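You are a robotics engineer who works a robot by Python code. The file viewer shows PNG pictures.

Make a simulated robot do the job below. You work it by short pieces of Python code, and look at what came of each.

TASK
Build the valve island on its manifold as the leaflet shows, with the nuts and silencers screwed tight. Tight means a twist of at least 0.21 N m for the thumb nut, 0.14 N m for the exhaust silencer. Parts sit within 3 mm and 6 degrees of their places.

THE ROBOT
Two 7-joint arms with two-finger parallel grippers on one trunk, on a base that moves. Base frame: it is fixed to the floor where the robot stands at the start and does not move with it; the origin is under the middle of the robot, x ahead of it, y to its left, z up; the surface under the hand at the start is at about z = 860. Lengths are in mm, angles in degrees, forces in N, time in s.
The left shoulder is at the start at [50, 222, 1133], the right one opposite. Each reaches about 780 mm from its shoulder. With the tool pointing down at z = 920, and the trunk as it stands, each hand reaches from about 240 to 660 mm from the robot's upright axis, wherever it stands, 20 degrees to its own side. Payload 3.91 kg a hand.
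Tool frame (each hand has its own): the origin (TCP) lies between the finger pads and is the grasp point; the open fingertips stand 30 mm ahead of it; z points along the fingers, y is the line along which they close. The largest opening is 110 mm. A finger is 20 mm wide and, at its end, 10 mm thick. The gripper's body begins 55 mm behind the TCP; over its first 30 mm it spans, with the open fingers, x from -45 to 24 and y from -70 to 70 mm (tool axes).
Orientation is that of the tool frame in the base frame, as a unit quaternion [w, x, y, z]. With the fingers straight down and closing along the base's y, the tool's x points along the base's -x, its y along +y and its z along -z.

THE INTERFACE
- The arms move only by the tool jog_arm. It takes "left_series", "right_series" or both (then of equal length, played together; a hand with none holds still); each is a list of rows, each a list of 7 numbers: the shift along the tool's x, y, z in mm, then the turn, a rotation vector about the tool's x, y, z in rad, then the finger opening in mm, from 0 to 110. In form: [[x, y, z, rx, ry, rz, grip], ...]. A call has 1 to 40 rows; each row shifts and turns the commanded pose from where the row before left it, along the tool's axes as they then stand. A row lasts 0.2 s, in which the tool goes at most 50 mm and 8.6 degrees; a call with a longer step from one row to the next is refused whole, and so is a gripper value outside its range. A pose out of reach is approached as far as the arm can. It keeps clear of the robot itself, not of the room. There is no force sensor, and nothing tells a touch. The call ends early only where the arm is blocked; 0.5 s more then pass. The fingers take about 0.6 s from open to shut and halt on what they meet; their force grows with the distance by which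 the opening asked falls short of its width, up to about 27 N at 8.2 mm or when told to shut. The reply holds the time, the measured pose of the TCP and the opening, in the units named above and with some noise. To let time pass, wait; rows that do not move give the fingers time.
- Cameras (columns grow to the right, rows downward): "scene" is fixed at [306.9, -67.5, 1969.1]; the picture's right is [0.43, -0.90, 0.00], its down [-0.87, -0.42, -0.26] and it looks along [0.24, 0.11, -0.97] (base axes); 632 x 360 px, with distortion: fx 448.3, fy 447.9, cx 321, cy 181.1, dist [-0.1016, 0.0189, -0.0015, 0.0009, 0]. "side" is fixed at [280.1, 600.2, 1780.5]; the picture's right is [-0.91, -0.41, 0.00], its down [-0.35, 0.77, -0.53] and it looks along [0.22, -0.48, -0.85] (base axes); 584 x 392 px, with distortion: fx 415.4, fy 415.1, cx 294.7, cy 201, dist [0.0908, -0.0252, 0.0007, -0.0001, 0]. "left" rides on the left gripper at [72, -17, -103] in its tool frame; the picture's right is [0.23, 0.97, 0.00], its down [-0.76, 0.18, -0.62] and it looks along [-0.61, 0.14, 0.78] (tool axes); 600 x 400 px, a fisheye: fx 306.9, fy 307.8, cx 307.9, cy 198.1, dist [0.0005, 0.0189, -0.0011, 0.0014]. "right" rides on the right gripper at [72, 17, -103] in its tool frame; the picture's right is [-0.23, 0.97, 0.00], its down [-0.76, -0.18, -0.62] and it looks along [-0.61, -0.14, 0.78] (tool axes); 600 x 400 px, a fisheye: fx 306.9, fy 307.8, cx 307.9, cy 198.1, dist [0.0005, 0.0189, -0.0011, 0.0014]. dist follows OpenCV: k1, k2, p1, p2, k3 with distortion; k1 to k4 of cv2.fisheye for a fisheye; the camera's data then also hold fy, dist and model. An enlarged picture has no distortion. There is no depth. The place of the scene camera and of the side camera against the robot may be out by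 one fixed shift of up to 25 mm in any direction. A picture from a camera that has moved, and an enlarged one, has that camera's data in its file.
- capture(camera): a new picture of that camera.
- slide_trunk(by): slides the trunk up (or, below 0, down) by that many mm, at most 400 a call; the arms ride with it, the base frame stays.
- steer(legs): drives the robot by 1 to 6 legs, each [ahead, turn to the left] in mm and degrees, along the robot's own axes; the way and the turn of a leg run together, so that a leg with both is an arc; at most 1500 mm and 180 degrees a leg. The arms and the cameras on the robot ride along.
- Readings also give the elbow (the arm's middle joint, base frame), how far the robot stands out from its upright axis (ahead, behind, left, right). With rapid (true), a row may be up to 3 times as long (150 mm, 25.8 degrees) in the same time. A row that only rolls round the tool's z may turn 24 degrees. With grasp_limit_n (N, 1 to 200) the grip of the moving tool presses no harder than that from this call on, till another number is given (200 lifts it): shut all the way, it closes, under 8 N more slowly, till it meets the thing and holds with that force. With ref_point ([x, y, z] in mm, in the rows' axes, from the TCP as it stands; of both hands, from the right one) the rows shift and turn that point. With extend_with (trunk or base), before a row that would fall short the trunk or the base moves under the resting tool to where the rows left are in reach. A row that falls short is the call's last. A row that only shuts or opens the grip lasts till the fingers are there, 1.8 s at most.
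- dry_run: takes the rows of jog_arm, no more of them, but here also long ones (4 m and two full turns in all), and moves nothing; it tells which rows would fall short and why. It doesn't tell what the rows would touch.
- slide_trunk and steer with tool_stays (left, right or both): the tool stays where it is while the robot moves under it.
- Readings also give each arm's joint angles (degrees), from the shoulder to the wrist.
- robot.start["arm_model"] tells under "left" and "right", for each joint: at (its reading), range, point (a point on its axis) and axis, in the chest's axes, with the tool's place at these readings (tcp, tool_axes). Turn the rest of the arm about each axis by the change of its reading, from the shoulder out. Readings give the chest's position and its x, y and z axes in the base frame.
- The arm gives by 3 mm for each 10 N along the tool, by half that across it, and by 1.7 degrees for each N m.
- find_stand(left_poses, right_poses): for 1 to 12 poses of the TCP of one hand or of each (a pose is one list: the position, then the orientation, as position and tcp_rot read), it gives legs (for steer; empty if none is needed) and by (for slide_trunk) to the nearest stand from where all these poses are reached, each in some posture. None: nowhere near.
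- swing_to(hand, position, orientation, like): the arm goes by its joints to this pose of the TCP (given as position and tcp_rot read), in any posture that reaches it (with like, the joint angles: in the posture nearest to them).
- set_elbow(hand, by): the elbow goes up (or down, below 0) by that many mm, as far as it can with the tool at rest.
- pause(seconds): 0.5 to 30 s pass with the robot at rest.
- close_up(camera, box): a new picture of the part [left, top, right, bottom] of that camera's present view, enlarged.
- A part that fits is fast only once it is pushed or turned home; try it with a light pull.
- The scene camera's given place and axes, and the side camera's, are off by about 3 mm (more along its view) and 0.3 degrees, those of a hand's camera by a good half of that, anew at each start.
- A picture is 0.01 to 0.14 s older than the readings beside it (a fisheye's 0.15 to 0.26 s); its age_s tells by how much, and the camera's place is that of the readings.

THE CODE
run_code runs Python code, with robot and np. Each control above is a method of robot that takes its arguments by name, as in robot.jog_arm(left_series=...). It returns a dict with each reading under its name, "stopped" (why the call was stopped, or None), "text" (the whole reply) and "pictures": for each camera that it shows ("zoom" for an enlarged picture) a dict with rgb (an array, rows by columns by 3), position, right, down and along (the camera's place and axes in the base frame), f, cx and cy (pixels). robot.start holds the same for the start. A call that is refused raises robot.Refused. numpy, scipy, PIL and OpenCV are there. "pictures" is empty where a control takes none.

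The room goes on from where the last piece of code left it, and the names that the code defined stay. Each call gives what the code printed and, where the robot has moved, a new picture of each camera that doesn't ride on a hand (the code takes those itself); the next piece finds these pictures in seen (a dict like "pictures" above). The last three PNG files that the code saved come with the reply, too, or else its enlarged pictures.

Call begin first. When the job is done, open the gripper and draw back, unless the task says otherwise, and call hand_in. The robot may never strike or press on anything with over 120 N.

Request:
begin()

```text
The code runs in /workdir/runs/start0.
t: 0.0
left_position: [308.3, 145.6, 1185.0]
left_tcp_rot: [0.0, -0.001, 1.0, 0.0]
left_grip_width: 110.3
left_joint angles: [116.8, 40.5, -70.4, 111.8, 125.7, -114.0, 82.8]
left_elbow: [260.5, 403.2, 1248.0]
right_position: [387.4, -111.9, 1114.5]
right_tcp_rot: [0.001, 0.0, 1.0, 0.0]
right_grip_width: 109.8
right_joint angles: [98.0, 31.0, -66.2, 103.4, -75.7, 115.2, -102.9]
right_elbow: [308.6, -357.2, 1178.1]
trunk travel left (down, up): [-375.0, 107.0]
robot x, y, heading: [0.1, 1.8, -0.1]
stands out: [433.0, 293.0, 468.0, 427.0]
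chest position: [0.2, -0.4, 1133.3]
chest axes: [[1.0, 0.0, 0.0], [0.0, 1.0, 0.0], [0.0, 0.0, 1.0]]
at 0 s; pictures: scene, side
```

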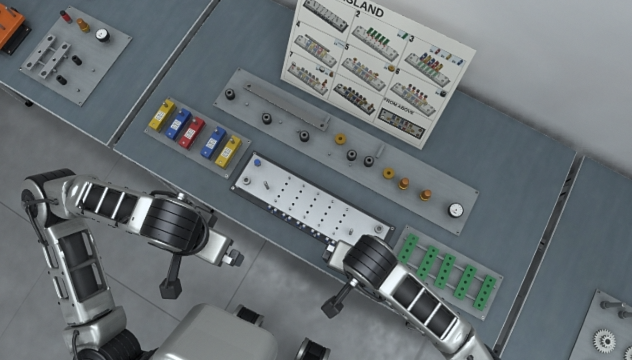

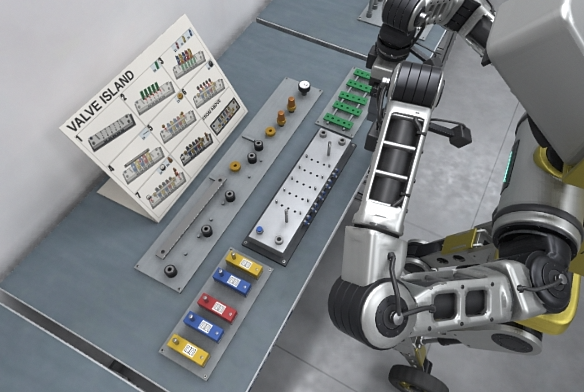

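```python
from PIL import Image
import cv2, json
print(robot.start.keys())
print({k:(v if k!='pictures' else None) for k,v in robot.start.items()})
def save(r,name,key=None):
    p=r['pictures']; k=key or list(p.keys())[0]
    Image.fromarray(p[k]['rgb']).save(name); return p[k]
r=robot.close_up(camera='side',box=[50,10,260,225]); p=save(r,'a.png'); print(p['rgb'].shape, {k:v for k,v in p.items() if k!='rgb'})
r=robot.close_up(camera='scene',box=[275,0,485,155]); p=save(r,'b.png'); print(p['rgb'].shape)
```

```text
dict_keys(['stopped', 'text', 't', 'left_position', 'left_tcp_rot', 'left_grip_width', 'left_joint angles', 'left_elbow', 'right_position', 'right_tcp_rot', 'right_grip_width', 'right_joint angles', 'right_elbow', 'trunk travel left (down, up)', 'robot x, y, heading', 'stands out', 'chest position', 'chest axes', 'pictures', 'arm_model'])
{'stopped': None, 'text': 't: 0.0\nleft_position: [308.3, 145.6, 1185.0]\nleft_tcp_rot: [0.0, -0.001, 1.0, 0.0]\nleft_grip_width: 110.3\nleft_joint angles: [116.8, 40.5, -70.4, 111.8, 125.7, -114.0, 82.8]\nleft_elbow: [260.5, 403.2, 1248.0]\nright_position: [387.4, -111.9, 1114.5]\nright_tcp_rot: [0.001, 0.0, 1.0, 0.0]\nright_grip_width: 109.8\nright_joint angles: [98.0, 31.0, -66.2, 103.4, -75.7, 115.2, -102.9]\nright_elbow: [308.6, -357.2, 1178.1]\ntrunk travel left (down, up): [-375.0, 107.0]\nrobot x, y, heading: [0.1, 1.8, -0.1]\nstands out: [433.0, 293.0, 468.0, 427.0]\nchest position: [0.2, -0.4, 1133.3]\nchest axes: [[1.0, 0.0, 0.0], [0.0, 1.0, 0.0], [0.0, 0.0, 1.0]]', 't': 0.0, 'left_position': [308.3, 145.6, 1185.0], 'left_tcp_rot': [0.0, -0.001, 1.0, 0.0], 'left_grip_width': 110.3, 'left_joint angles': [116.8, 40.5, -70.4, 111.8, 125.7, -114.0, 82.8], 'left_elbow': [260.5, 403.2, 1248.0], 'right_position': [387.4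, -111.9, 1114.5], 'right_tcp_rot': [0.001, 0.0, 1.0, 0.0], 'right_grip_width': 109.8, 'right_joint angles': [98.0, 31.0, -66.2, 103.4, -75.7, 115.2, -102.9], 'right_elbow': [308.6, -357.2, 1178.1], 'trunk travel left (down, up)': [-375.0, 107.0], 'robot x, y, heading': [0.1, 1.8, -0.1], 'stands out': [433.0, 293.0, 468.0, 427.0], 'chest position': [0.2, -0.4, 1133.3], 'chest axes': [[1.0, 0.0, 0.0], [0.0, 1.0, 0.0], [0.0, 0.0, 1.0]], 'pictures': None, 'arm_model': {'left': {'at': [116.83, 40.49, -70.35, 111.78, 125.67, -114.05, 82.83], 'range': [[-66.0, 170.0], [-23.0, 147.0], [-147.0, 147.0], [2.0, 144.0], [-164.0, 164.0], [-115.0, 115.0], [-172.0, 172.0]], 'point': [[50.0, 157.8, 0.0], [50.0, 222.2, 0.0], [110.6, 280.2, 30.6], [259.9, 401.2, 113.7], [285.9, 324.4, 161.9], [308.2, 147.0, 241.7], [308.2, 147.0, 186.7]], 'axis': [[0.0, -1.0, 0.0], [-0.4513, 0.0, 0.8924], [-0.6787, -0.6493, -0.3432], [0.6198, -0.2557, -0.7419], [-0.1141, 0.906, -0.4076], [-0.9922, -0.1249, 0.0001], [0.0001, 0.0001, 1.0]], 'slides': [False, False, False, False, False, False, False], 'tcp': [308.2, 146.9, 51.7], 'tool_axes': [[-1.0, 0.0, 0.0001], [0.0, 1.0, -0.0001], [-0.0001, -0.0001, -1.0]]}, 'right': {'at': [98.04, 31.0, -66.19, 103.35, -75.65, 115.16, -102.93], 'range': [[-66.0, 170.0], [-23.0, 147.0], [-147.0, 147.0], [2.0, 144.0], [-164.0, 164.0], [-115.0, 115.0], [-172.0, 172.0]], 'point': [[50.0, -157.8, 0.0], [50.0, -222.2, 0.0], [125.8, -268.2, 10.7], [310.8, -359.8, 45.0], [347.9, -285.0, 88.7], [387.7, -112.2, 172.0], [387.7, -112.2, 117.0]], 'axis': [[0.0, -1.0, 0.0], [0.1399, 0.0, -0.9902], [0.8487, -0.5151, 0.1199], [-0.3338, -0.346, 0.8768], [0.2031, 0.882, 0.4253], [-0.9745, 0.2243, 0.0001], [-0.0001, 0.0002, -1.0]], 'slides': [False, False, False, False, False, False, False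], 'tcp': [387.7, -112.2, -18.0], 'tool_axes': [[-1.0, 0.0005, 0.0001], [0.0005, 1.0, 0.0002], [-0.0001, 0.0002, -1.0]]}}}
(391, 584, 3) {'position': array([ 280.1,  600.2, 1780.5]), 'right': array([-0.9102, -0.4142,  0.    ]), 'down': array([-0.3518,  0.7731, -0.5278]), 'along': array([ 0.2186, -0.4804, -0.8494]), 'f': 767.2, 'cx': 543.2, 'cy': 347.0, 'age_s': 0.026}
(357, 632, 3)
at 0 s; pictures: a.png, b.png
```

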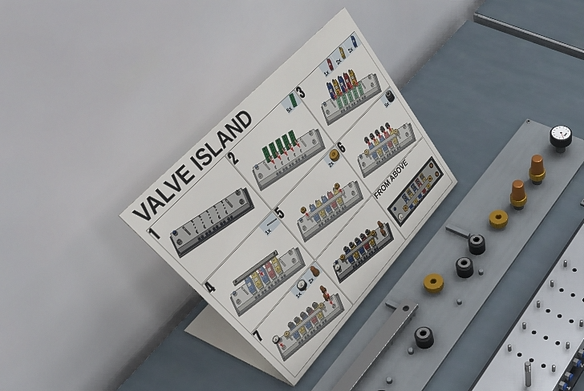

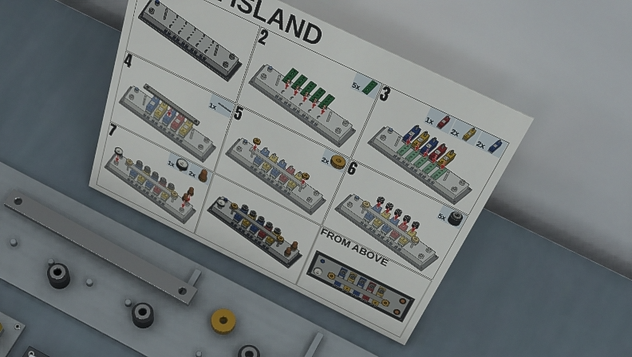

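```python
def cat(ims,name,cols=2):
    h=max(i.shape[0] for i in ims); w=max(i.shape[1] for i in ims)
    rows=(len(ims)+cols-1)//cols
    out=np.zeros((h*rows,w*cols,3),np.uint8)
    for n,i in enumerate(ims):
        out[(n//cols)*h:(n//cols)*h+i.shape[0],(n%cols)*w:(n%cols)*w+i.shape[1]]=i
    Image.fromarray(out).save(name)
def zoom(cam,box):
    r=robot.close_up(camera=cam,box=[float(b) for b in box]); return list(r['pictures'].values())[0]
def cap(cam):
    r=robot.capture(camera=cam); return list(r['pictures'].values())[0]
L=cap('left');R=cap('right')
print({k:v for k,v in L.items() if k!='rgb'})
cat([L['rgb'],R['rgb']],'a.png')
ims=[zoom('scene',b)['rgb'] for b in ([290,0,395,60],[380,20,485,90],[275,35,380,100],[340,80,445,150])]
cat(ims,'b.png')
ims=[zoom('scene',b)['rgb'] for b in ([135,85,265,185],[205,60,365,160],[320,125,485,240],[225,145,405,265])]
cat(ims,'c.png')
```

```text
{'position': array([ 236. ,  129.9, 1288.6]), 'right': array([-0.2271,  0.9738, -0.    ]), 'down': array([0.7616, 0.1777, 0.6233]), 'along': array([ 0.607 ,  0.1415, -0.782 ]), 'f': 306.9, 'cx': 307.9, 'cy': 198.1, 'fy': 307.8, 'dist': array([ 0.0005,  0.0189, -0.0011,  0.0014]), 'model': 'fisheye', 'age_s': 0.172}
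at 0 s; pictures: a.png, b.png, c.png
```

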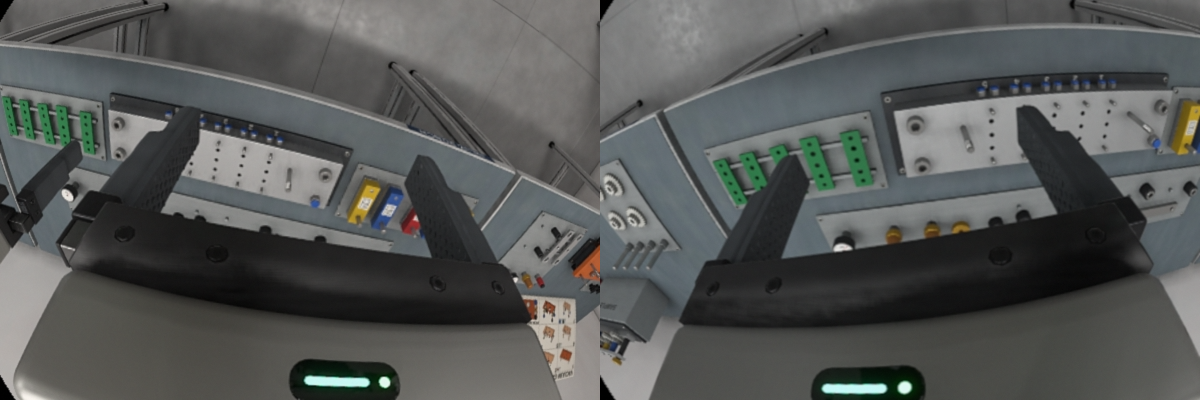

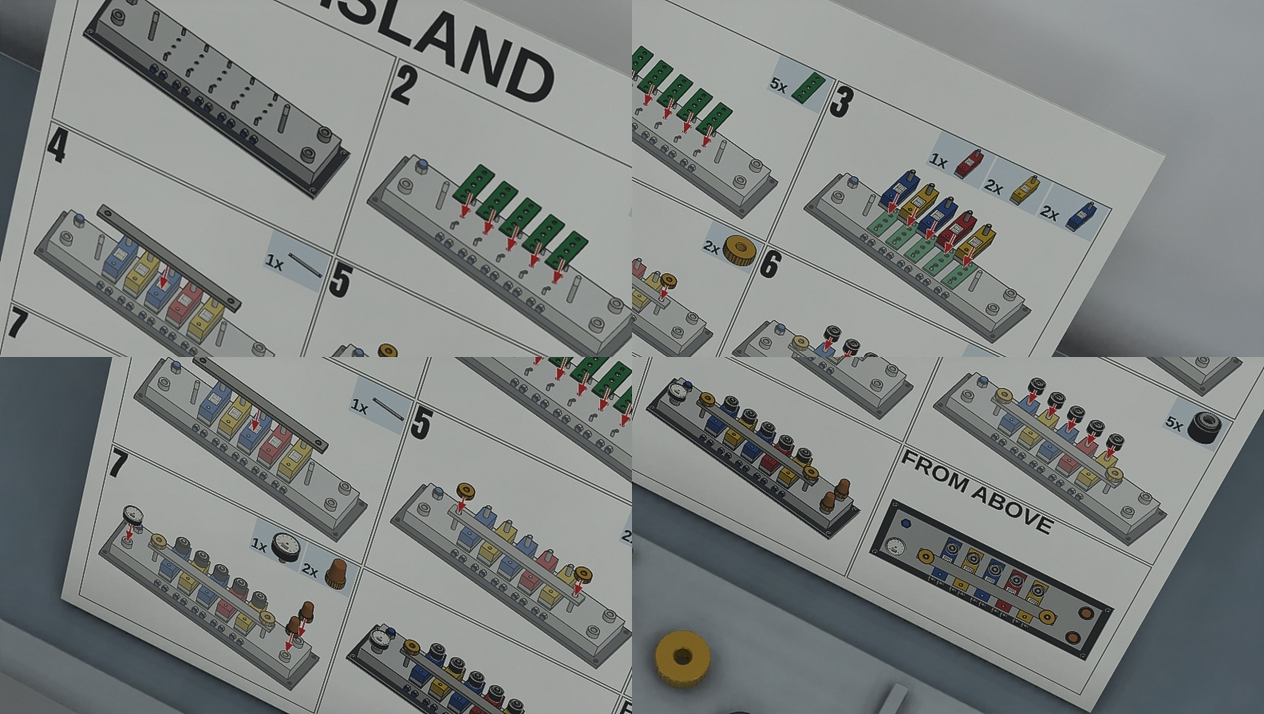

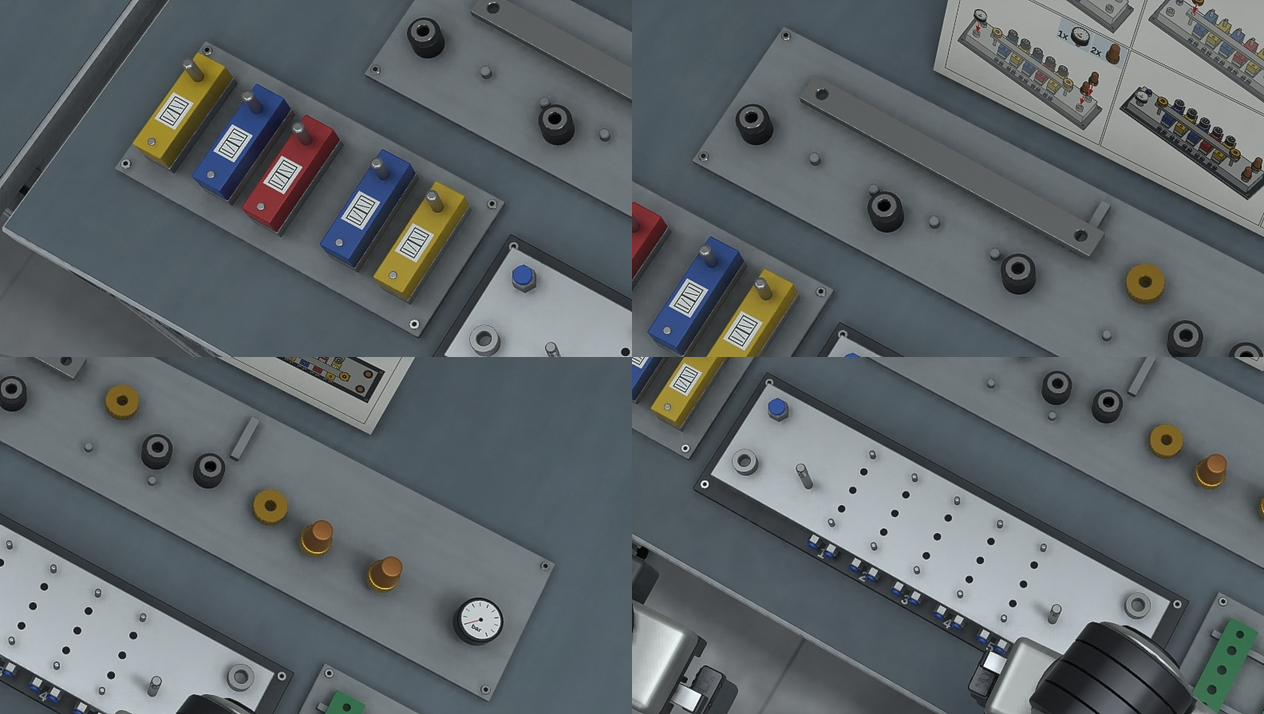

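```python
import time
from scipy.spatial.transform import Rotation as Rot
def camR(p): return np.array([p['right'],p['down'],p['along']],float).T
def Kof(p): return np.array([[p['f'],0,p['cx']],[0,p.get('fy',p['f']),p['cy']],[0,0,1.]])
def ray(p,uv):
    uv=np.array(uv,float).reshape(-1,1,2)
    if p.get('model')=='fisheye': n=cv2.fisheye.undistortPoints(uv,Kof(p),np.array(p['dist'],float)).reshape(-1,2)
    elif 'dist' in p and p['dist'] is not None: n=cv2.undistortPoints(uv,Kof(p),np.array(p['dist'],float)).reshape(-1,2)
    else: n=((uv.reshape(-1,2)-[p['cx'],p['cy']])/[p['f'],p.get('fy',p['f'])])
    d=np.c_[n,np.ones(len(n))]@camR(p).T
    return d/np.linalg.norm(d,axis=1,keepdims=True)
def proj(p,X):
    X=np.array(X,float).reshape(-1,3); c=(X-p['position'])@np.linalg.inv(camR(p)).T
    if p.get('model')=='fisheye':
        r=np.hypot(c[:,0],c[:,1]); th=np.arctan2(r,c[:,2]); k=p['dist']
        td=th*(1+k[0]*th**2+k[1]*th**4+k[2]*th**6+k[3]*th**8); s=td/np.maximum(r,1e-9)
        return np.c_[p['f']*c[:,0]*s+p['cx'],p['fy']*c[:,1]*s+p['cy']]
    if 'dist' in p and p['dist'] is not None:
        return cv2.projectPoints(c.reshape(-1,1,3),np.zeros(3),np.zeros(3),Kof(p),np.array(p['dist'],float))[0].reshape(-1,2)
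    return np.c_[p['f']*c[:,0]/c[:,2]+p['cx'],p.get('fy',p['f'])*c[:,1]/c[:,2]+p['cy']]
def onz(p,uv,z):
    d=ray(p,uv); t=(z-p['position'][2])/d[:,2]; return p['position']+d*t[:,None]
def tri(obs):
    A=np.zeros((3,3));b=np.zeros(3)
    for p,uv in obs:
        d=ray(p,uv)[0];M=np.eye(3)-np.outer(d,d);A+=M;b+=M@p['position']
    X=np.linalg.solve(A,b)
    res=[np.linalg.norm(np.cross(X-p['position'],ray(p,uv)[0])) for p,uv in obs]
    return X,np.round(res,2)
np.set_printoptions(precision=2,suppress=True,linewidth=150)
S=robot.start['pictures']['scene'];D=robot.start['pictures']['side']
print({k:v for k,v in S.items() if k!='rgb'})
for n,a,b in [('gauge',(456,209),(304,87)),('blue',(258,162),(260,229)),('nut',(340,138),(235,166)),('leafletTR',(476,51),(185,14)),('leafletBR',(420,150),(248,111)),('leafletBL',(280,79),(158,222)),('valveY1',(167,103),(172,341))]:
    print(n,tri([(S,a),(D,b)]))
def ortho(p,z,x0,x1,y0,y1,s=2):
    # picture: up=+x, right=-y
    xs=np.arange(x1,x0,-1/s); ys=np.arange(y1,y0,-1/s)
    Y,X=np.meshgrid(ys,xs); P=np.c_[X.ravel(),Y.ravel(),np.full(X.size,z)]
    uv=proj(p,P).reshape(X.shape+(2,)).astype(np.float32)
    return cv2.remap(p['rgb'],uv[...,0],uv[...,1],cv2.INTER_CUBIC)
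cat([ortho(S,870,250,800,-500,500,1.3),ortho(D,870,250,800,-500,500,1.3)],'a.png',1)
```

```text
{'position': array([ 306.9,  -67.5, 1969.1]), 'right': array([ 0.43, -0.9 ,  0.  ]), 'down': array([-0.87, -0.42, -0.26]), 'along': array([ 0.24,  0.11, -0.97]), 'f': 448.3, 'cx': 321.0, 'cy': 181.1, 'fy': 447.9, 'dist': array([-0.1 ,  0.02, -0.  ,  0.  ,  0.  ]), 'model': 'radial', 'age_s': 0.05}
gauge (array([ 645.83, -270.06,  904.45]), array([0.1, 0.1]))
blue (array([541.72, 216.98, 919.26]), array([1.9, 1.9]))
nut (array([695.17,  64.97, 893.85]), array([1.86, 1.86]))
leafletTR (array([ 911.9 , -142.25, 1139.29]), array([1.25, 1.25]))
leafletBR (array([ 760.47, -132.86,  882.63]), array([3.09, 3.09]))
leafletBL (array([786.25, 285.12, 881.09]), array([4.34, 4.34]))
valveY1 (array([585.71, 511.53, 911.63]), array([4.84, 4.84]))
at 0 s; pictures: a.png
```

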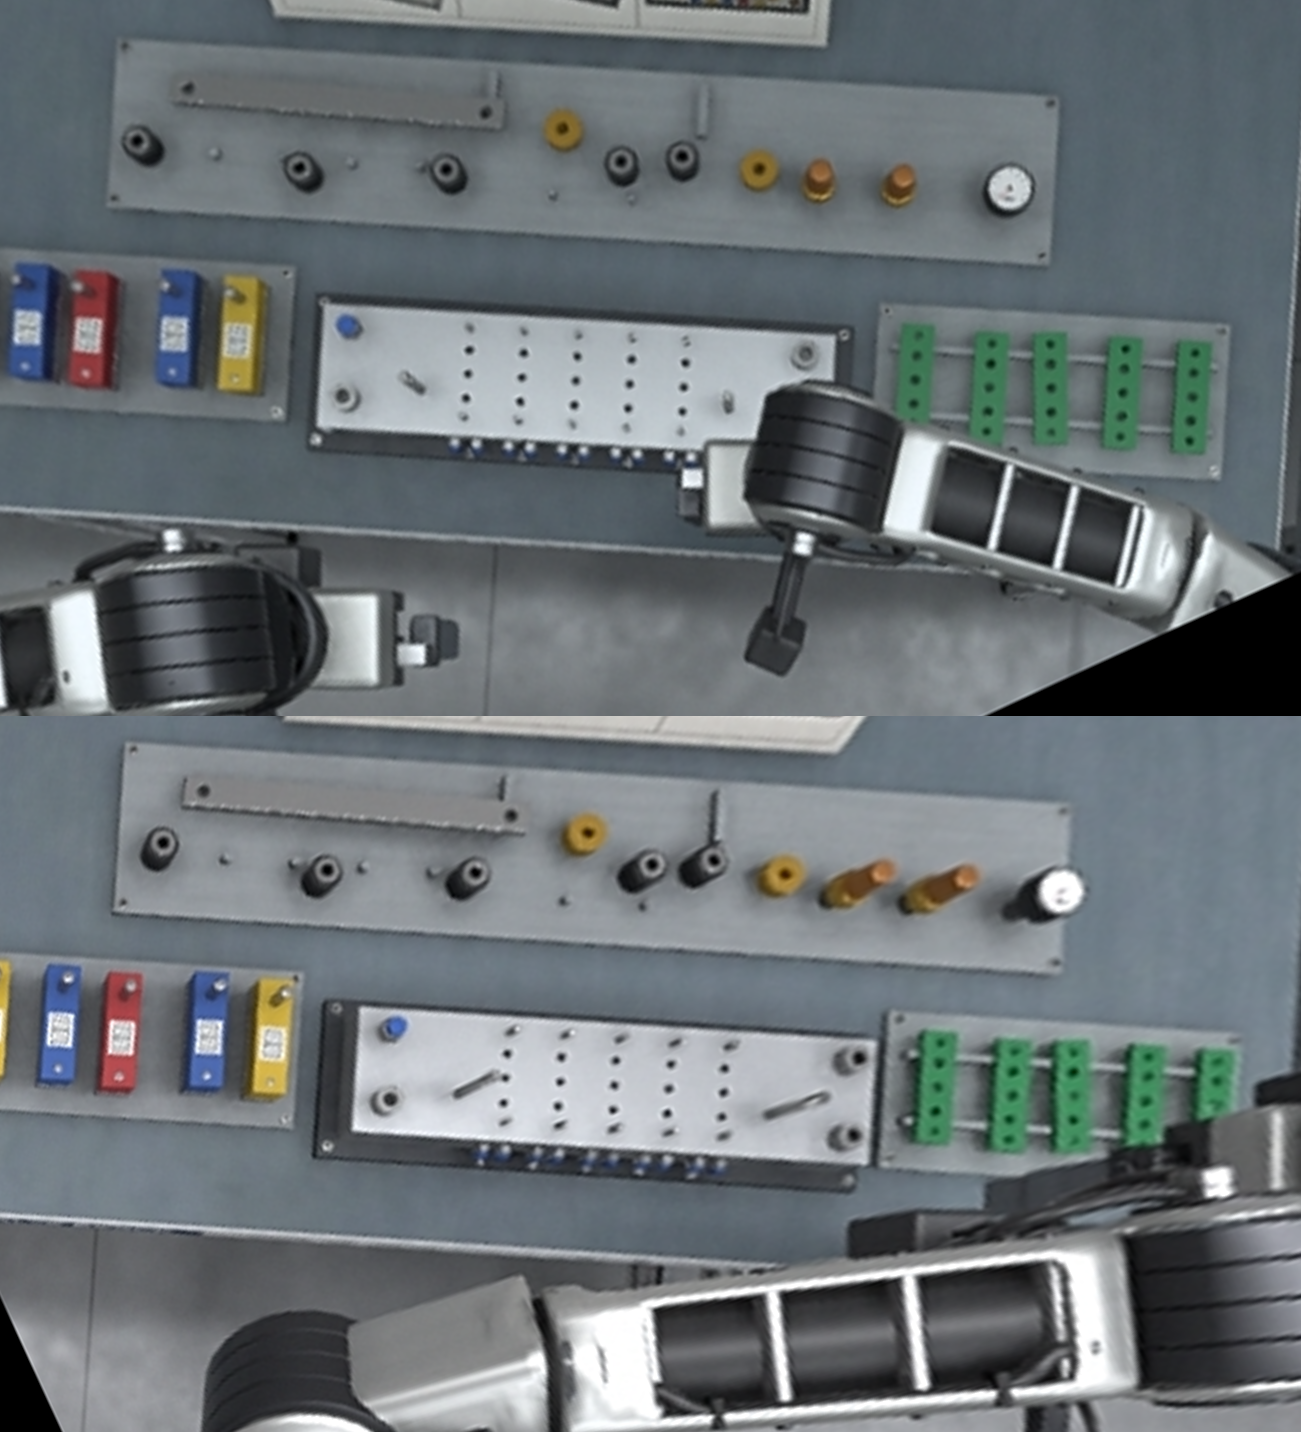

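```python
def q2R(q): return Rot.from_quat([q[1],q[2],q[3],q[0]]).as_matrix()
def R2q(R):
    q=Rot.from_matrix(R).as_quat(); return [float(q[3]),float(q[0]),float(q[1]),float(q[2])]
def state():
    return robot.capture(camera='side')
r=state(); print(r.keys()); 
rs=[state() for i in range(8)]
for r in rs: print(r.get('t'),r.get('right_position'),r.get('right_tcp_rot'),r.get('left_position'),r.get('left_tcp_rot'),r.get('left_grip_width'),r.get('robot x, y, heading'))
ims=[zoom('scene',b)['rgb'] for b in ([390,220,510,320],[385,40,470,95],[370,100,440,150],[280,45,350,100])]
cat(ims,'a.png')
```

```text
dict_keys(['stopped', 'text', 'taken', 'pictures'])
None None None None None None None
None None None None None None None
None None None None None None None
None None None None None None None
None None None None None None None
None None None None None None None
None None None None None None None
None None None None None None None
at 0 s; pictures: a.png
```

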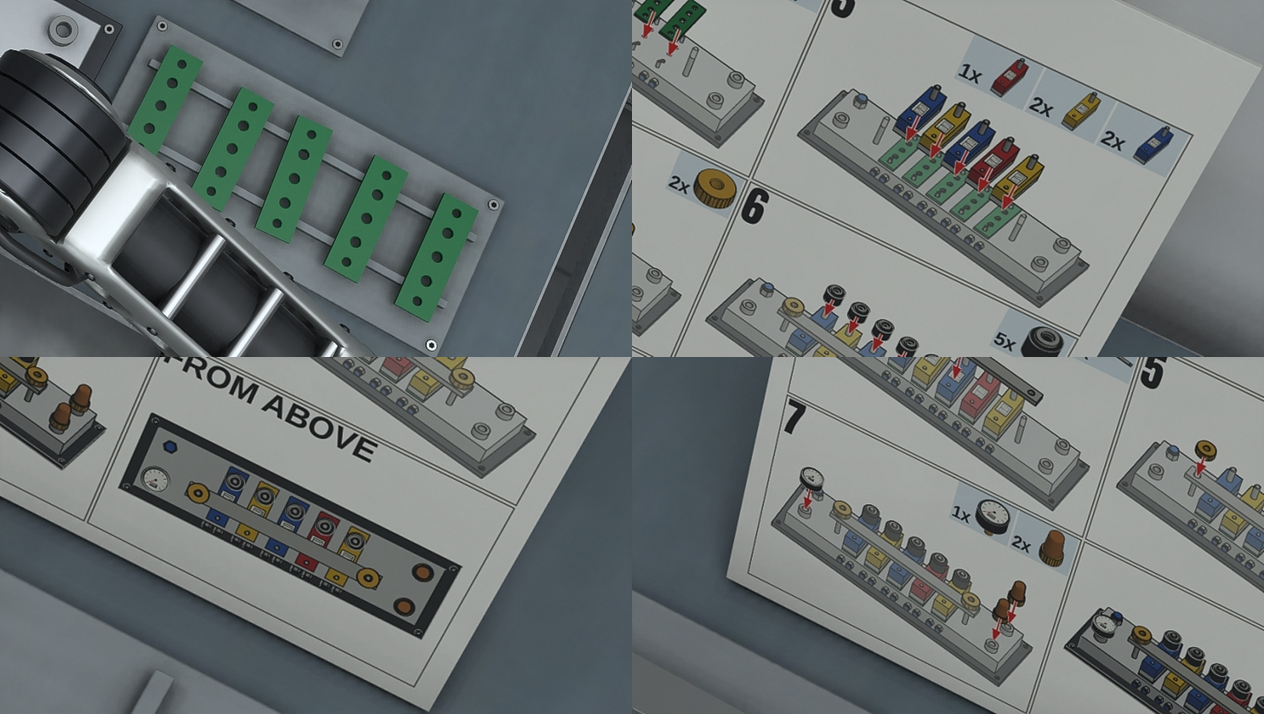

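```python
print(r['text'],r['taken'])
def state(): return robot.pause(seconds=0.5)
rs=[state() for i in range(6)]
for r in rs: print(r.get('t'),r.get('right_position'),r.get('right_tcp_rot'),r.get('left_position'),r.get('left_tcp_rot'),r.get('left_grip_width'),r.get('robot x, y, heading'))
dn=[0,0,1,0]
for lp,rp in [([[730,380,885]+dn,[550,520,885]+dn,[480,100,900]+dn,[700,0,885]+dn,[500,0,1000]+dn],[[500,-420,875]+dn,[660,-280,885]+dn,[500,150,900]+dn,[700,-50,885]+dn])]:
    print(robot.find_stand(left_poses=lp,right_poses=rp)['text'])
```

```text
taken 
0.5 [387.4, -111.9, 1114.4] [0.001, 0.0, 1.0, 0.0] [308.3, 145.6, 1185.0] [0.0, -0.001, 1.0, 0.0] 110.3 [0.1, 1.8, -0.1]
1.0 [387.4, -111.9, 1114.5] [0.001, 0.0, 1.0, 0.0] [308.3, 145.6, 1185.0] [0.0, -0.001, 1.0, 0.0] 110.3 [0.1, 1.8, -0.1]
1.5 [387.4, -111.9, 1114.5] [0.001, 0.0, 1.0, 0.0] [308.3, 145.6, 1185.0] [0.0, -0.001, 1.0, 0.0] 110.3 [0.1, 1.8, -0.1]
2.0 [387.4, -111.9, 1114.5] [0.001, 0.0, 1.0, 0.0] [308.3, 145.6, 1185.0] [0.0, -0.001, 1.0, 0.0] 110.3 [0.1, 1.8, -0.1]
2.5 [387.4, -111.9, 1114.5] [0.001, 0.0, 1.0, 0.0] [308.3, 145.6, 1185.0] [0.0, -0.001, 1.0, 0.0] 110.3 [0.1, 1.8, -0.1]
3.1 [387.4, -111.9, 1114.5] [0.001, 0.0, 1.0, 0.0] [308.3, 145.6, 1185.0] [0.0, -0.001, 1.0, 0.0] 110.3 [0.1, 1.8, -0.1]
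legs: [[225.0, 0.0]]
by: 0.0
at 3 s; pictures: scene, side
```

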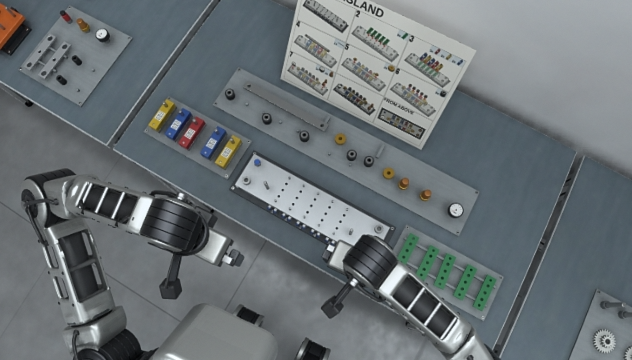

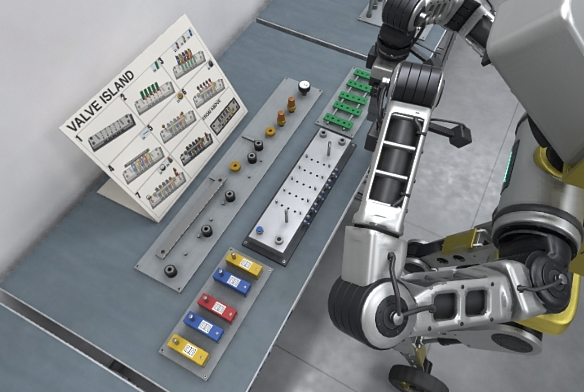

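```python
ims=[zoom('scene',[100,200,400,360])['rgb'],zoom('side',[330,130,584,392])['rgb']]
cat(ims,'a.png')
print(onz(S,[(235,308),(200,305),(280,340)],1250)); print(onz(S,[(250,318),(312,348)],150)); print(onz(D,[(415,380),(420,250)],100))
for hand,P in [('left',[730,380,885]),('left',[550,520,885]),('left',[695,65,885]),('right',[695,65,885]),('right',[660,-280,885]),('right',[500,-420,875]),('right',[490,240,920]),('right',[730,250,885])]:
    print(hand,P,robot.find_stand(**{hand+'_poses':[P+dn]})['text'].replace('\n',' '))
```

```text
[[ 238.73   48.88 1250.  ]
 [ 218.04  100.67 1250.  ]
 [ 226.71  -36.09 1250.  ]]
[[ 126.68  155.65  150.  ]
 [ 131.47 -113.07  150.  ]]
[[ -14.01  174.13  100.  ]
 [ 105.64 -347.55  100.  ]]
left [730, 380, 885] legs: [[0.0, 18.4], [237.2, 0.0], [0.0, -18.4]] by: 0.0
left [550, 520, 885] legs: [[150.0, 0.0]] by: 0.0
left [695, 65, 885] legs: [[225.0, 0.0]] by: 0.0
right [695, 65, 885] legs: [[0.0, 33.7], [270.4, 0.0], [0.0, -33.7]] by: 0.0
right [660, -280, 885] legs: [[150.0, 0.0]] by: 0.0
right [500, -420, 875] legs: [[75.0, 0.0]] by: 0.0
right [490, 240, 920] legs: [[0.0, 45.0], [212.1, 0.0], [0.0, -45.0]] by: 0.0
right [730, 250, 885] legs: [[0.0, 45.0], [318.2, 0.0], [0.0, -30.0]] by: 0.0
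at 3 s; pictures: scene, side, a.png
```

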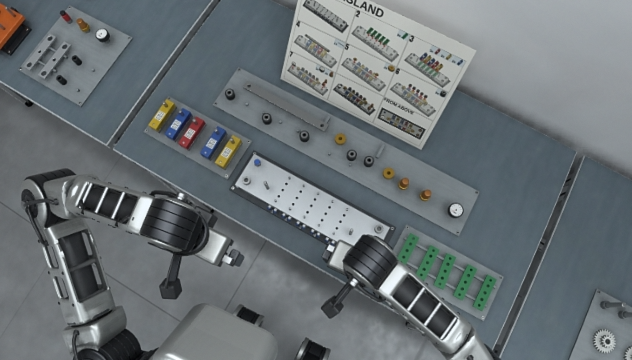

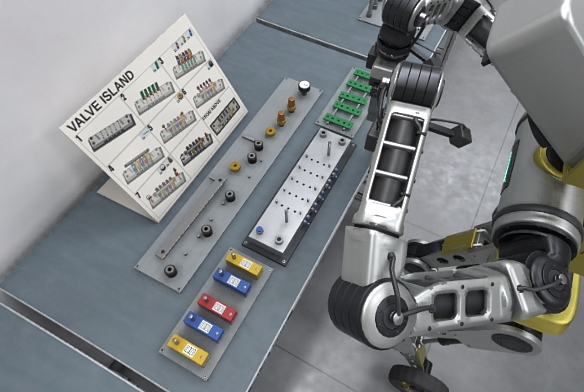

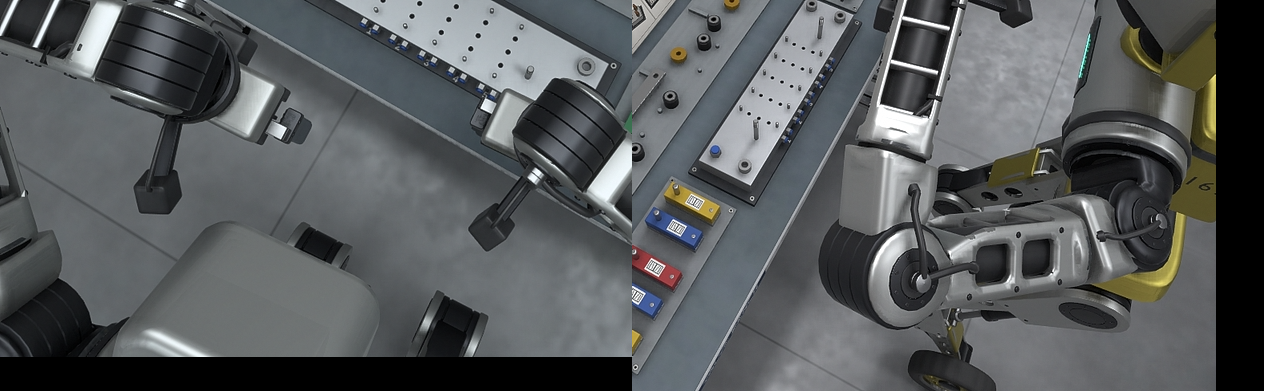

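```python
AM=robot.start['arm_model']
def fk(hand,q):
    m=AM[hand]; R=np.eye(3); t=np.zeros(3); pts=[]
    for a0,pt,ax,qq in zip(m['at'],m['point'],m['axis'],q):
        pt=np.array(pt);ax=np.array(ax)/np.linalg.norm(ax)
        pts.append(R@pt+t)
        Rj=Rot.from_rotvec(ax*np.radians(qq-a0)).as_matrix()
        t=R@(pt-Rj@pt)+t; R=R@Rj
    return R@np.array(m['tcp'])+t, R@np.array(m['tool_axes']).T, pts
ST=state()
def upd(r):
    global ST
    if 'left_position' in r: ST=r
    if r.get('stopped'): print('STOPPED:',r['stopped'])
    return r
def pose(h): return np.array(ST[h+'_position'],float), q2R(ST[h+'_tcp_rot'])
def Rz(d): return Rot.from_euler('z',d,degrees=True).as_matrix()
def Ry(d): return Rot.from_euler('y',d,degrees=True).as_matrix()
def Rx(d): return Rot.from_euler('x',d,degrees=True).as_matrix()
R0=np.diag([-1.,1,-1])
def Rd(yaw=0,pitch=0,roll=0): # pitch>0: fingers point ahead
    return Rz(yaw)@Ry(-pitch)@Rx(roll)@R0
GR={'left':110.,'right':110.}
def mkrows(p0,Ra,p1,Rb,g,step=40,astep=7):
    rv=Rot.from_matrix(Ra.T@Rb).as_rotvec(); ang=np.degrees(np.linalg.norm(rv))
    pure=np.linalg.norm(rv[:2])<1e-9
    n=int(max(1,np.ceil(np.linalg.norm(p1-p0)/step),np.ceil(ang/astep)))
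    rows=[];Rc=Ra.copy();dR=Rot.from_rotvec(rv/n).as_matrix()
    for i in range(n):
        d=Rc.T@((p1-p0)/n); rows.append([float(v) for v in list(d)+list(rv/n)+[g]]); Rc=Rc@dR
    return rows
def jog(h,rows,**kw):
    for i in range(0,len(rows),40):
        r=upd(robot.jog_arm(**{h+'_series':rows[i:i+40]},**kw))
        if r.get('stopped'): break
    return r
def rep(h):
    p,R=pose(h); e=Rot.from_matrix(R@R0.T).as_euler('ZYX',degrees=True)
    print(h,p,'yaw %.1f pitch %.1f roll %.1f'%(e[0],-e[1],e[2]),'grip',ST[h+'_grip_width'],'q',ST[h+'_joint angles'],'chest',ST['chest position'],'t',ST['t'])
def move(h,p=None,R=None,g=None,step=40,astep=7,quiet=False,**kw):
    p0,Ra=pose(h)
    p=p0 if p is None else np.array(p,float); R=Ra if R is None else R
    if g is not None: GR[h]=float(g)
    r=jog(h,mkrows(p0,Ra,p,R,GR[h],step,astep),**kw)
    if not quiet: rep(h)
    return r
def dry(h,p,R):
    p0,Ra=pose(h); rows=mkrows(p0,Ra,np.array(p,float),R,GR[h])
    return robot.dry_run(**{h+'_series':rows})['text']
print(dry('right',[380,-250,1100],Rd(0,0)))
r=move('right',[380,-250,1100],Rd(0,0)); print(r['text']); print(r['pictures'].keys())
R_=cap('right'); Image.fromarray(R_['rgb']).save('a.png')
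```

```text
every row is in reach
right [ 379.6 -248.9 1100. ] yaw 0.1 pitch 0.1 roll 0.1 grip 109.8 q [110.2, 58.3, -83.4, 110.7, -70.8, 107.9, -124.0] chest [-0.3, -0.1, 1132.9] t 4.8
t: 4.8
left_position: [308.3, 145.7, 1185.1]
left_tcp_rot: [0.0, -0.001, 1.0, 0.0]
left_grip_width: 110.3
left_joint angles: [116.9, 40.4, -70.3, 111.6, 125.7, -114.1, 82.8]
left_elbow: [259.5, 400.5, 1244.9]
right_position: [379.6, -248.9, 1100.0]
right_tcp_rot: [0.001, -0.001, 1.0, 0.001]
right_grip_width: 109.8
right_joint angles: [110.2, 58.3, -83.4, 110.7, -70.8, 107.9, -124.0]
right_elbow: [212.3, -462.7, 1193.3]
right joints allow a turn about the tool's z of: [300.0, -50.0]
trunk travel left (down, up): [-375.0, 107.0]
robot x, y, heading: [0.1, 1.8, -0.1]
stands out: [427.0, 293.0, 468.0, 529.0]
chest position: [-0.3, -0.1, 1132.9]
chest axes: [[1.0, 0.0, 0.0], [0.0, 1.0, -0.0001], [0.0, 0.0001, 1.0]]
dict_keys([])
at 5 s; pictures: scene, side, a.png
```

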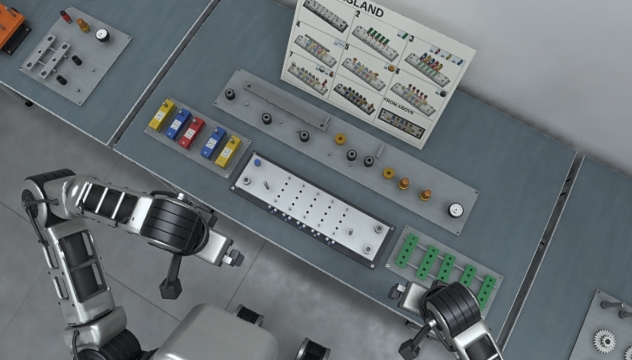

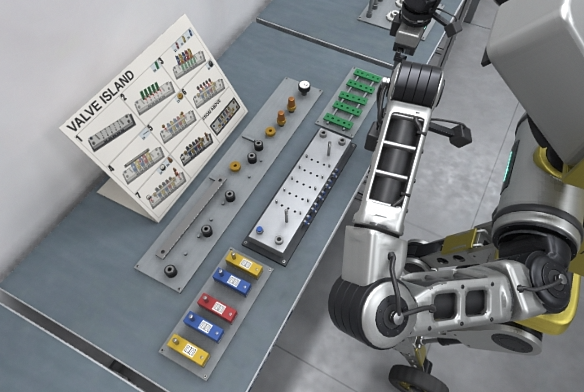

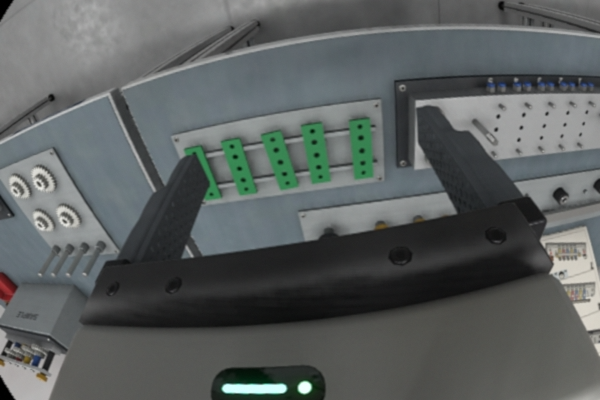

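```python
print(dry('right',[400,-300,1080],Rd(-150,0)))
move('right',[400,-300,1080],Rd(-150,0)); A1=cap('right')
move('right',[420,-330,1080],Rd(-170,0)); 
print(dry('right',[420,-330,1080],Rd(-230,0)))
move('right',[420,-330,1080],Rd(-230,0)); A2=cap('right')
cat([A1['rgb'][::-1,::-1],A2['rgb'][::-1,::-1]],'a.png')
```

```text
every row is in reach
right [ 398.8 -300.4 1080.2] yaw -150.1 pitch 0.3 roll -0.2 grip 109.8 q [116.4, 63.4, -95.9, 105.7, -73.4, 104.1, 13.8] chest [-0.2, 0.1, 1131.7] t 9.5
right [ 419.1 -331.8 1079.2] yaw -170.0 pitch 0.1 roll -0.1 grip 109.8 q [115.8, 63.9, -96.7, 99.1, -75.9, 104.4, 26.3] chest [-0.1, -0.0, 1131.7] t 10.5
every row is in reach
right [ 420.9 -329.6 1081. ] yaw 130.1 pitch -0.4 roll -0.0 grip 109.8 q [116.4, 63.6, -98.0, 99.6, -76.1, 103.4, 86.7] chest [0.2, 0.1, 1135.6] t 12.7
at 13 s; pictures: scene, side, a.png
```

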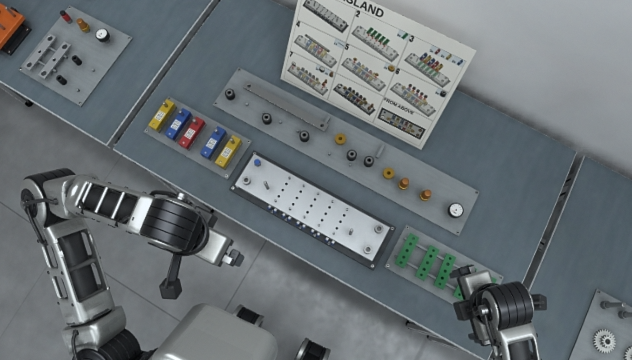

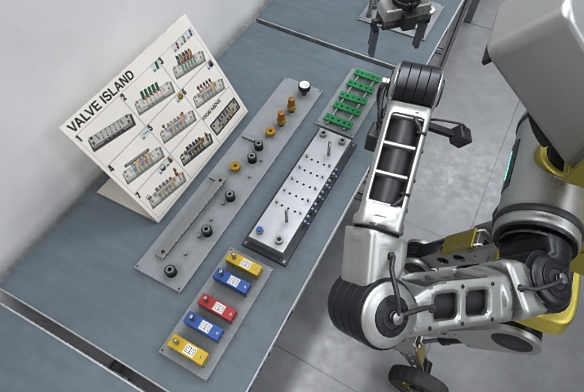

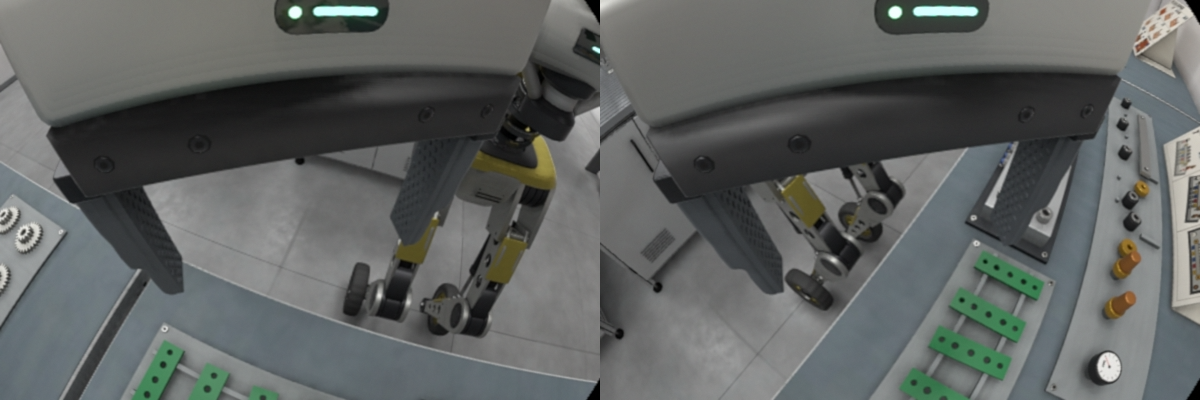

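```python
from scipy.optimize import least_squares
def ik(hand,p,R,chest,q0,margin=3):
    rg=np.array(AM[hand]['range']); lo=rg[:,0]+margin; hi=rg[:,1]-margin
    def f(q):
        t,Rt,_=fk(hand,q); return np.r_[t+chest-p,200*Rot.from_matrix(Rt@R.T).as_rotvec(),0.002*(q-q0)]
    s=least_squares(f,np.clip(q0,lo+.1,hi-.1),bounds=(lo,hi),max_nfev=60)
    return s.x,np.linalg.norm(s.fun[:6])
qL=np.array(AM['left']['at']);qR=np.array(AM['right']['at'])
print(fk('right',ST['right_joint angles'])[0]+ST['chest position'],ST['right_position'])
T=[('left',[690,390,895]),('left',[725,240,895]),('left',[550,520,895]),('left',[700,65,895]),('left',[505,-20,950]),('left',[505,-20,1020]),('left',[505,180,1020]),('right',[675,20,895]),('right',[660,-280,895]),('right',[500,-420,895]),('right',[510,140,920]),('right',[510,140,980]),('right',[495,235,950]),('right',[470,-115,1000])]
for cx in (120,160,200):
  for cz in (1133,1200):
    print(cx,cz,[ (round(ik(h,np.array(p),Rd(-4),np.array([cx,0,cz]),qL if h=='left' else qR)[1])) for h,p in T])
print(onz(A1,[(600-225,400-320)],0))
```

```text
[ 421.56 -328.85 1081.74] [420.9, -329.6, 1081.0]
120 1133 [0, 0, 0, 0, 0, 0, 0, 0, 0, 0, 0, 0, 38, 0]
120 1200 [0, 0, 0, 0, 0, 0, 0, 0, 0, 0, 0, 0, 38, 0]
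160 1133 [0, 0, 0, 0, 0, 0, 0, 0, 0, 0, 0, 0, 35, 0]
160 1200 [0, 0, 0, 0, 0, 0, 0, 0, 0, 0, 0, 0, 35, 0]
200 1133 [0, 0, 0, 0, 0, 0, 0, 0, 0, 0, 0, 0, 36, 0]
200 1200 [0, 0, 0, 0, 0, 0, 0, 0, 0, 0, 0, 0, 35, 0]
[[ 212.17 -635.25    0.  ]]
at 13 s; pictures: none, as the robot has not moved
```

```python
move('right',[380,-320,1080],Rd(-120,0),quiet=True)
move('right',[350,-320,1080],Rd(-4,0))
move('left',[340,330,1100],Rd(-4,0))
r=upd(robot.steer(legs=[[160,0]])); print(r['text'])
r=upd(state()); print(r['text'])
cat([cap('left')['rgb'][::-1,::-1],cap('right')['rgb'][::-1,::-1]],'a.png')
```

```text
right [ 350.4 -319.  1079.1] yaw -4.2 pitch -0.1 roll 0.2 grip 109.8 q [110.4, 73.0, -85.2, 116.0, -73.1, 108.8, -129.7] chest [0.8, -0.4, 1133.5] t 20.3
left [ 340.1  334.2 1097.6] yaw -3.9 pitch -0.0 roll 0.1 grip 110.3 q [115.4, 75.1, -86.8, 115.5, 108.8, -111.8, 40.3] chest [0.7, -0.5, 1133.4] t 22.0
t: 23.2
left_position: [504.2, 332.7, 1097.1]
left_tcp_rot: [-0.002, 0.034, 0.999, 0.001]
left_grip_width: 110.3
left_joint angles: [115.4, 74.9, -86.8, 115.4, 108.8, -111.9, 40.5]
left_elbow: [296.4, 506.1, 1176.5]
right_position: [514.0, -319.2, 1079.0]
right_tcp_rot: [-0.003, 0.037, 0.999, 0.002]
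right_grip_width: 109.8
right_joint angles: [113.7, 73.0, -89.1, 115.9, -72.6, 107.9, -130.1]
right_elbow: [308.3, -502.1, 1174.0]
trunk travel left (down, up): [-375.0, 107.0]
robot x, y, heading: [162.2, -4.4, -0.1]
stands out: [402.0, 293.0, 567.0, 564.0]
chest position: [164.9, -0.5, 1133.5]
chest axes: [[1.0, -0.0016, -0.003], [0.0016, 1.0, 0.0], [0.003, 0.0, 1.0]]
t: 23.7
left_position: [500.6, 333.2, 1099.2]
left_tcp_rot: [0.0, 0.034, 0.999, 0.001]
left_grip_width: 110.3
left_joint angles: [115.4, 75.0, -86.8, 115.5, 108.8, -111.9, 40.5]
left_elbow: [295.9, 505.3, 1176.0]
right_position: [509.8, -319.8, 1079.5]
right_tcp_rot: [-0.001, 0.037, 0.999, 0.002]
right_grip_width: 109.8
right_joint angles: [113.7, 73.1, -89.1, 116.0, -72.6, 107.8, -130.1]
right_elbow: [308.3, -502.1, 1174.0]
trunk travel left (down, up): [-375.0, 107.0]
robot x, y, heading: [161.7, -4.4, -0.1]
stands out: [399.0, 293.0, 567.0, 564.0]
chest position: [162.0, -0.3, 1133.0]
chest axes: [[1.0, -0.0014, -0.0004], [0.0014, 1.0, 0.0], [0.0004, 0.0, 1.0]]
at 24 s; pictures: scene, side, a.png
```

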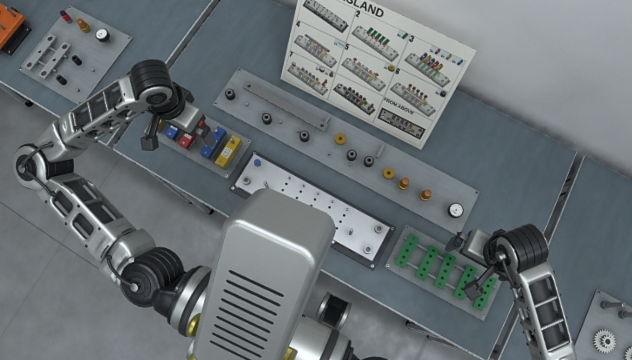

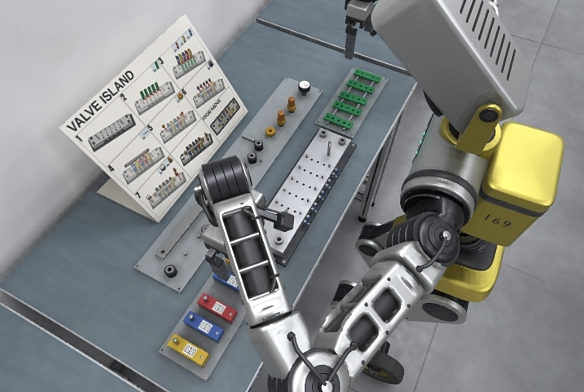

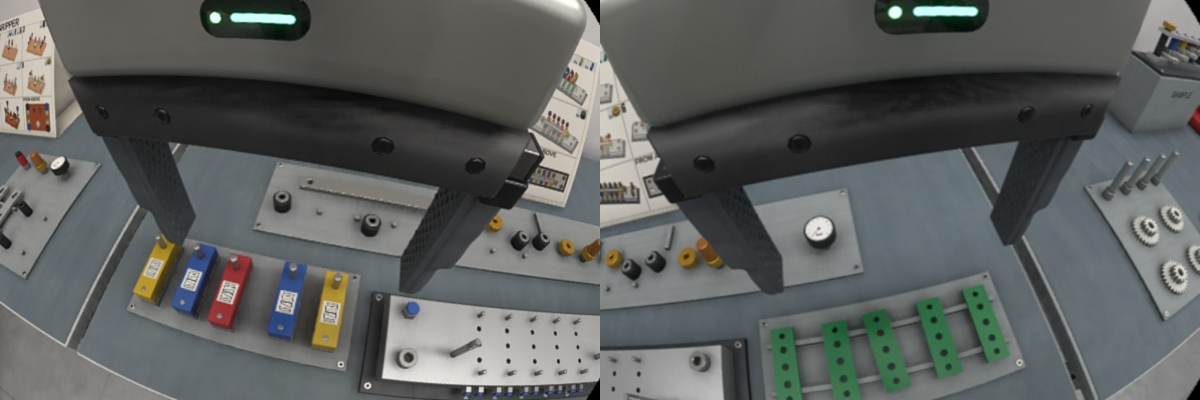

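```python
print(dry('right',[680,20,1100],Rd(0,45)))
move('right',[600,-150,1080],Rd(0,25),quiet=True)
move('right',[700,20,1100],Rd(0,45)); upd(state())
A=cap('right'); Image.fromarray(A['rgb'][::-1,::-1]).resize((1200,800)).save('a.png')
```

```text
every row is in reach
right [ 701.3   21.6 1099.7] yaw 0.4 pitch 45.0 roll -0.3 grip 109.8 q [109.8, 10.5, -94.4, 89.9, -115.1, 81.6, -98.1] chest [161.7, -1.2, 1132.1] t 26.7
at 27 s; pictures: scene, side, a.png
```

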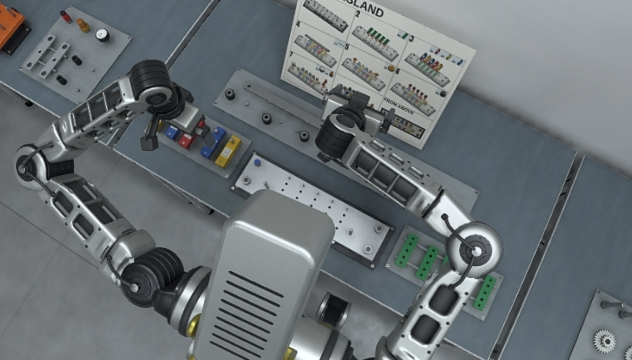

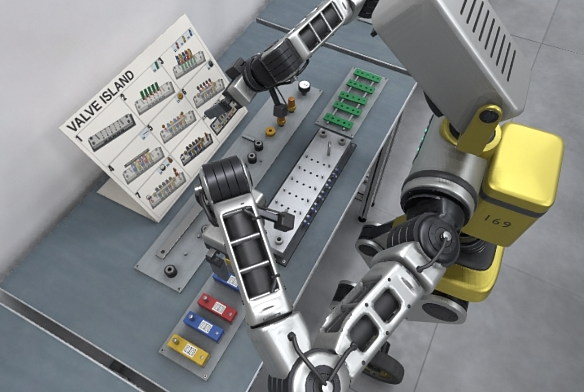

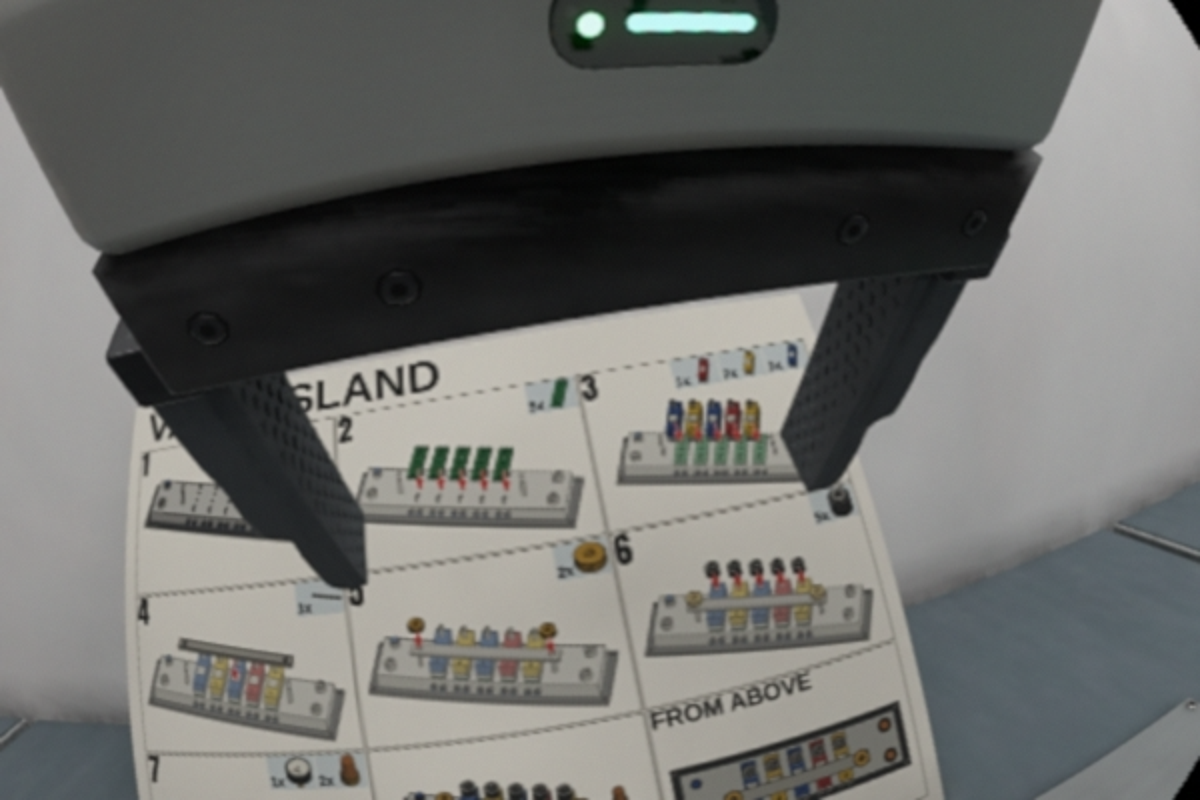

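```python
def zf(cam,box):  # box in flipped picture coords (600x400)
    l,t,r,b=box; return zoom(cam,[600-r,400-b,600-l,400-t])
ims=[zf('right',b)['rgb'][::-1,::-1] for b in ([170,185,305,275],[300,165,435,255],[180,270,315,360],[310,245,445,335])]
cat(ims,'a.png')
move('right',[690,20,1020],Rd(0,38)); upd(state())
A=cap('right'); Image.fromarray(A['rgb'][::-1,::-1]).resize((1200,800)).save('b.png')
```

```text
right [ 688.    15.9 1020.7] yaw 0.3 pitch 38.2 roll -0.1 grip 109.8 q [102.8, 11.5, -97.9, 92.8, -115.9, 78.9, -94.7] chest [161.8, -1.1, 1132.2] t 28.9
at 29 s; pictures: scene, side, a.png, b.png
```

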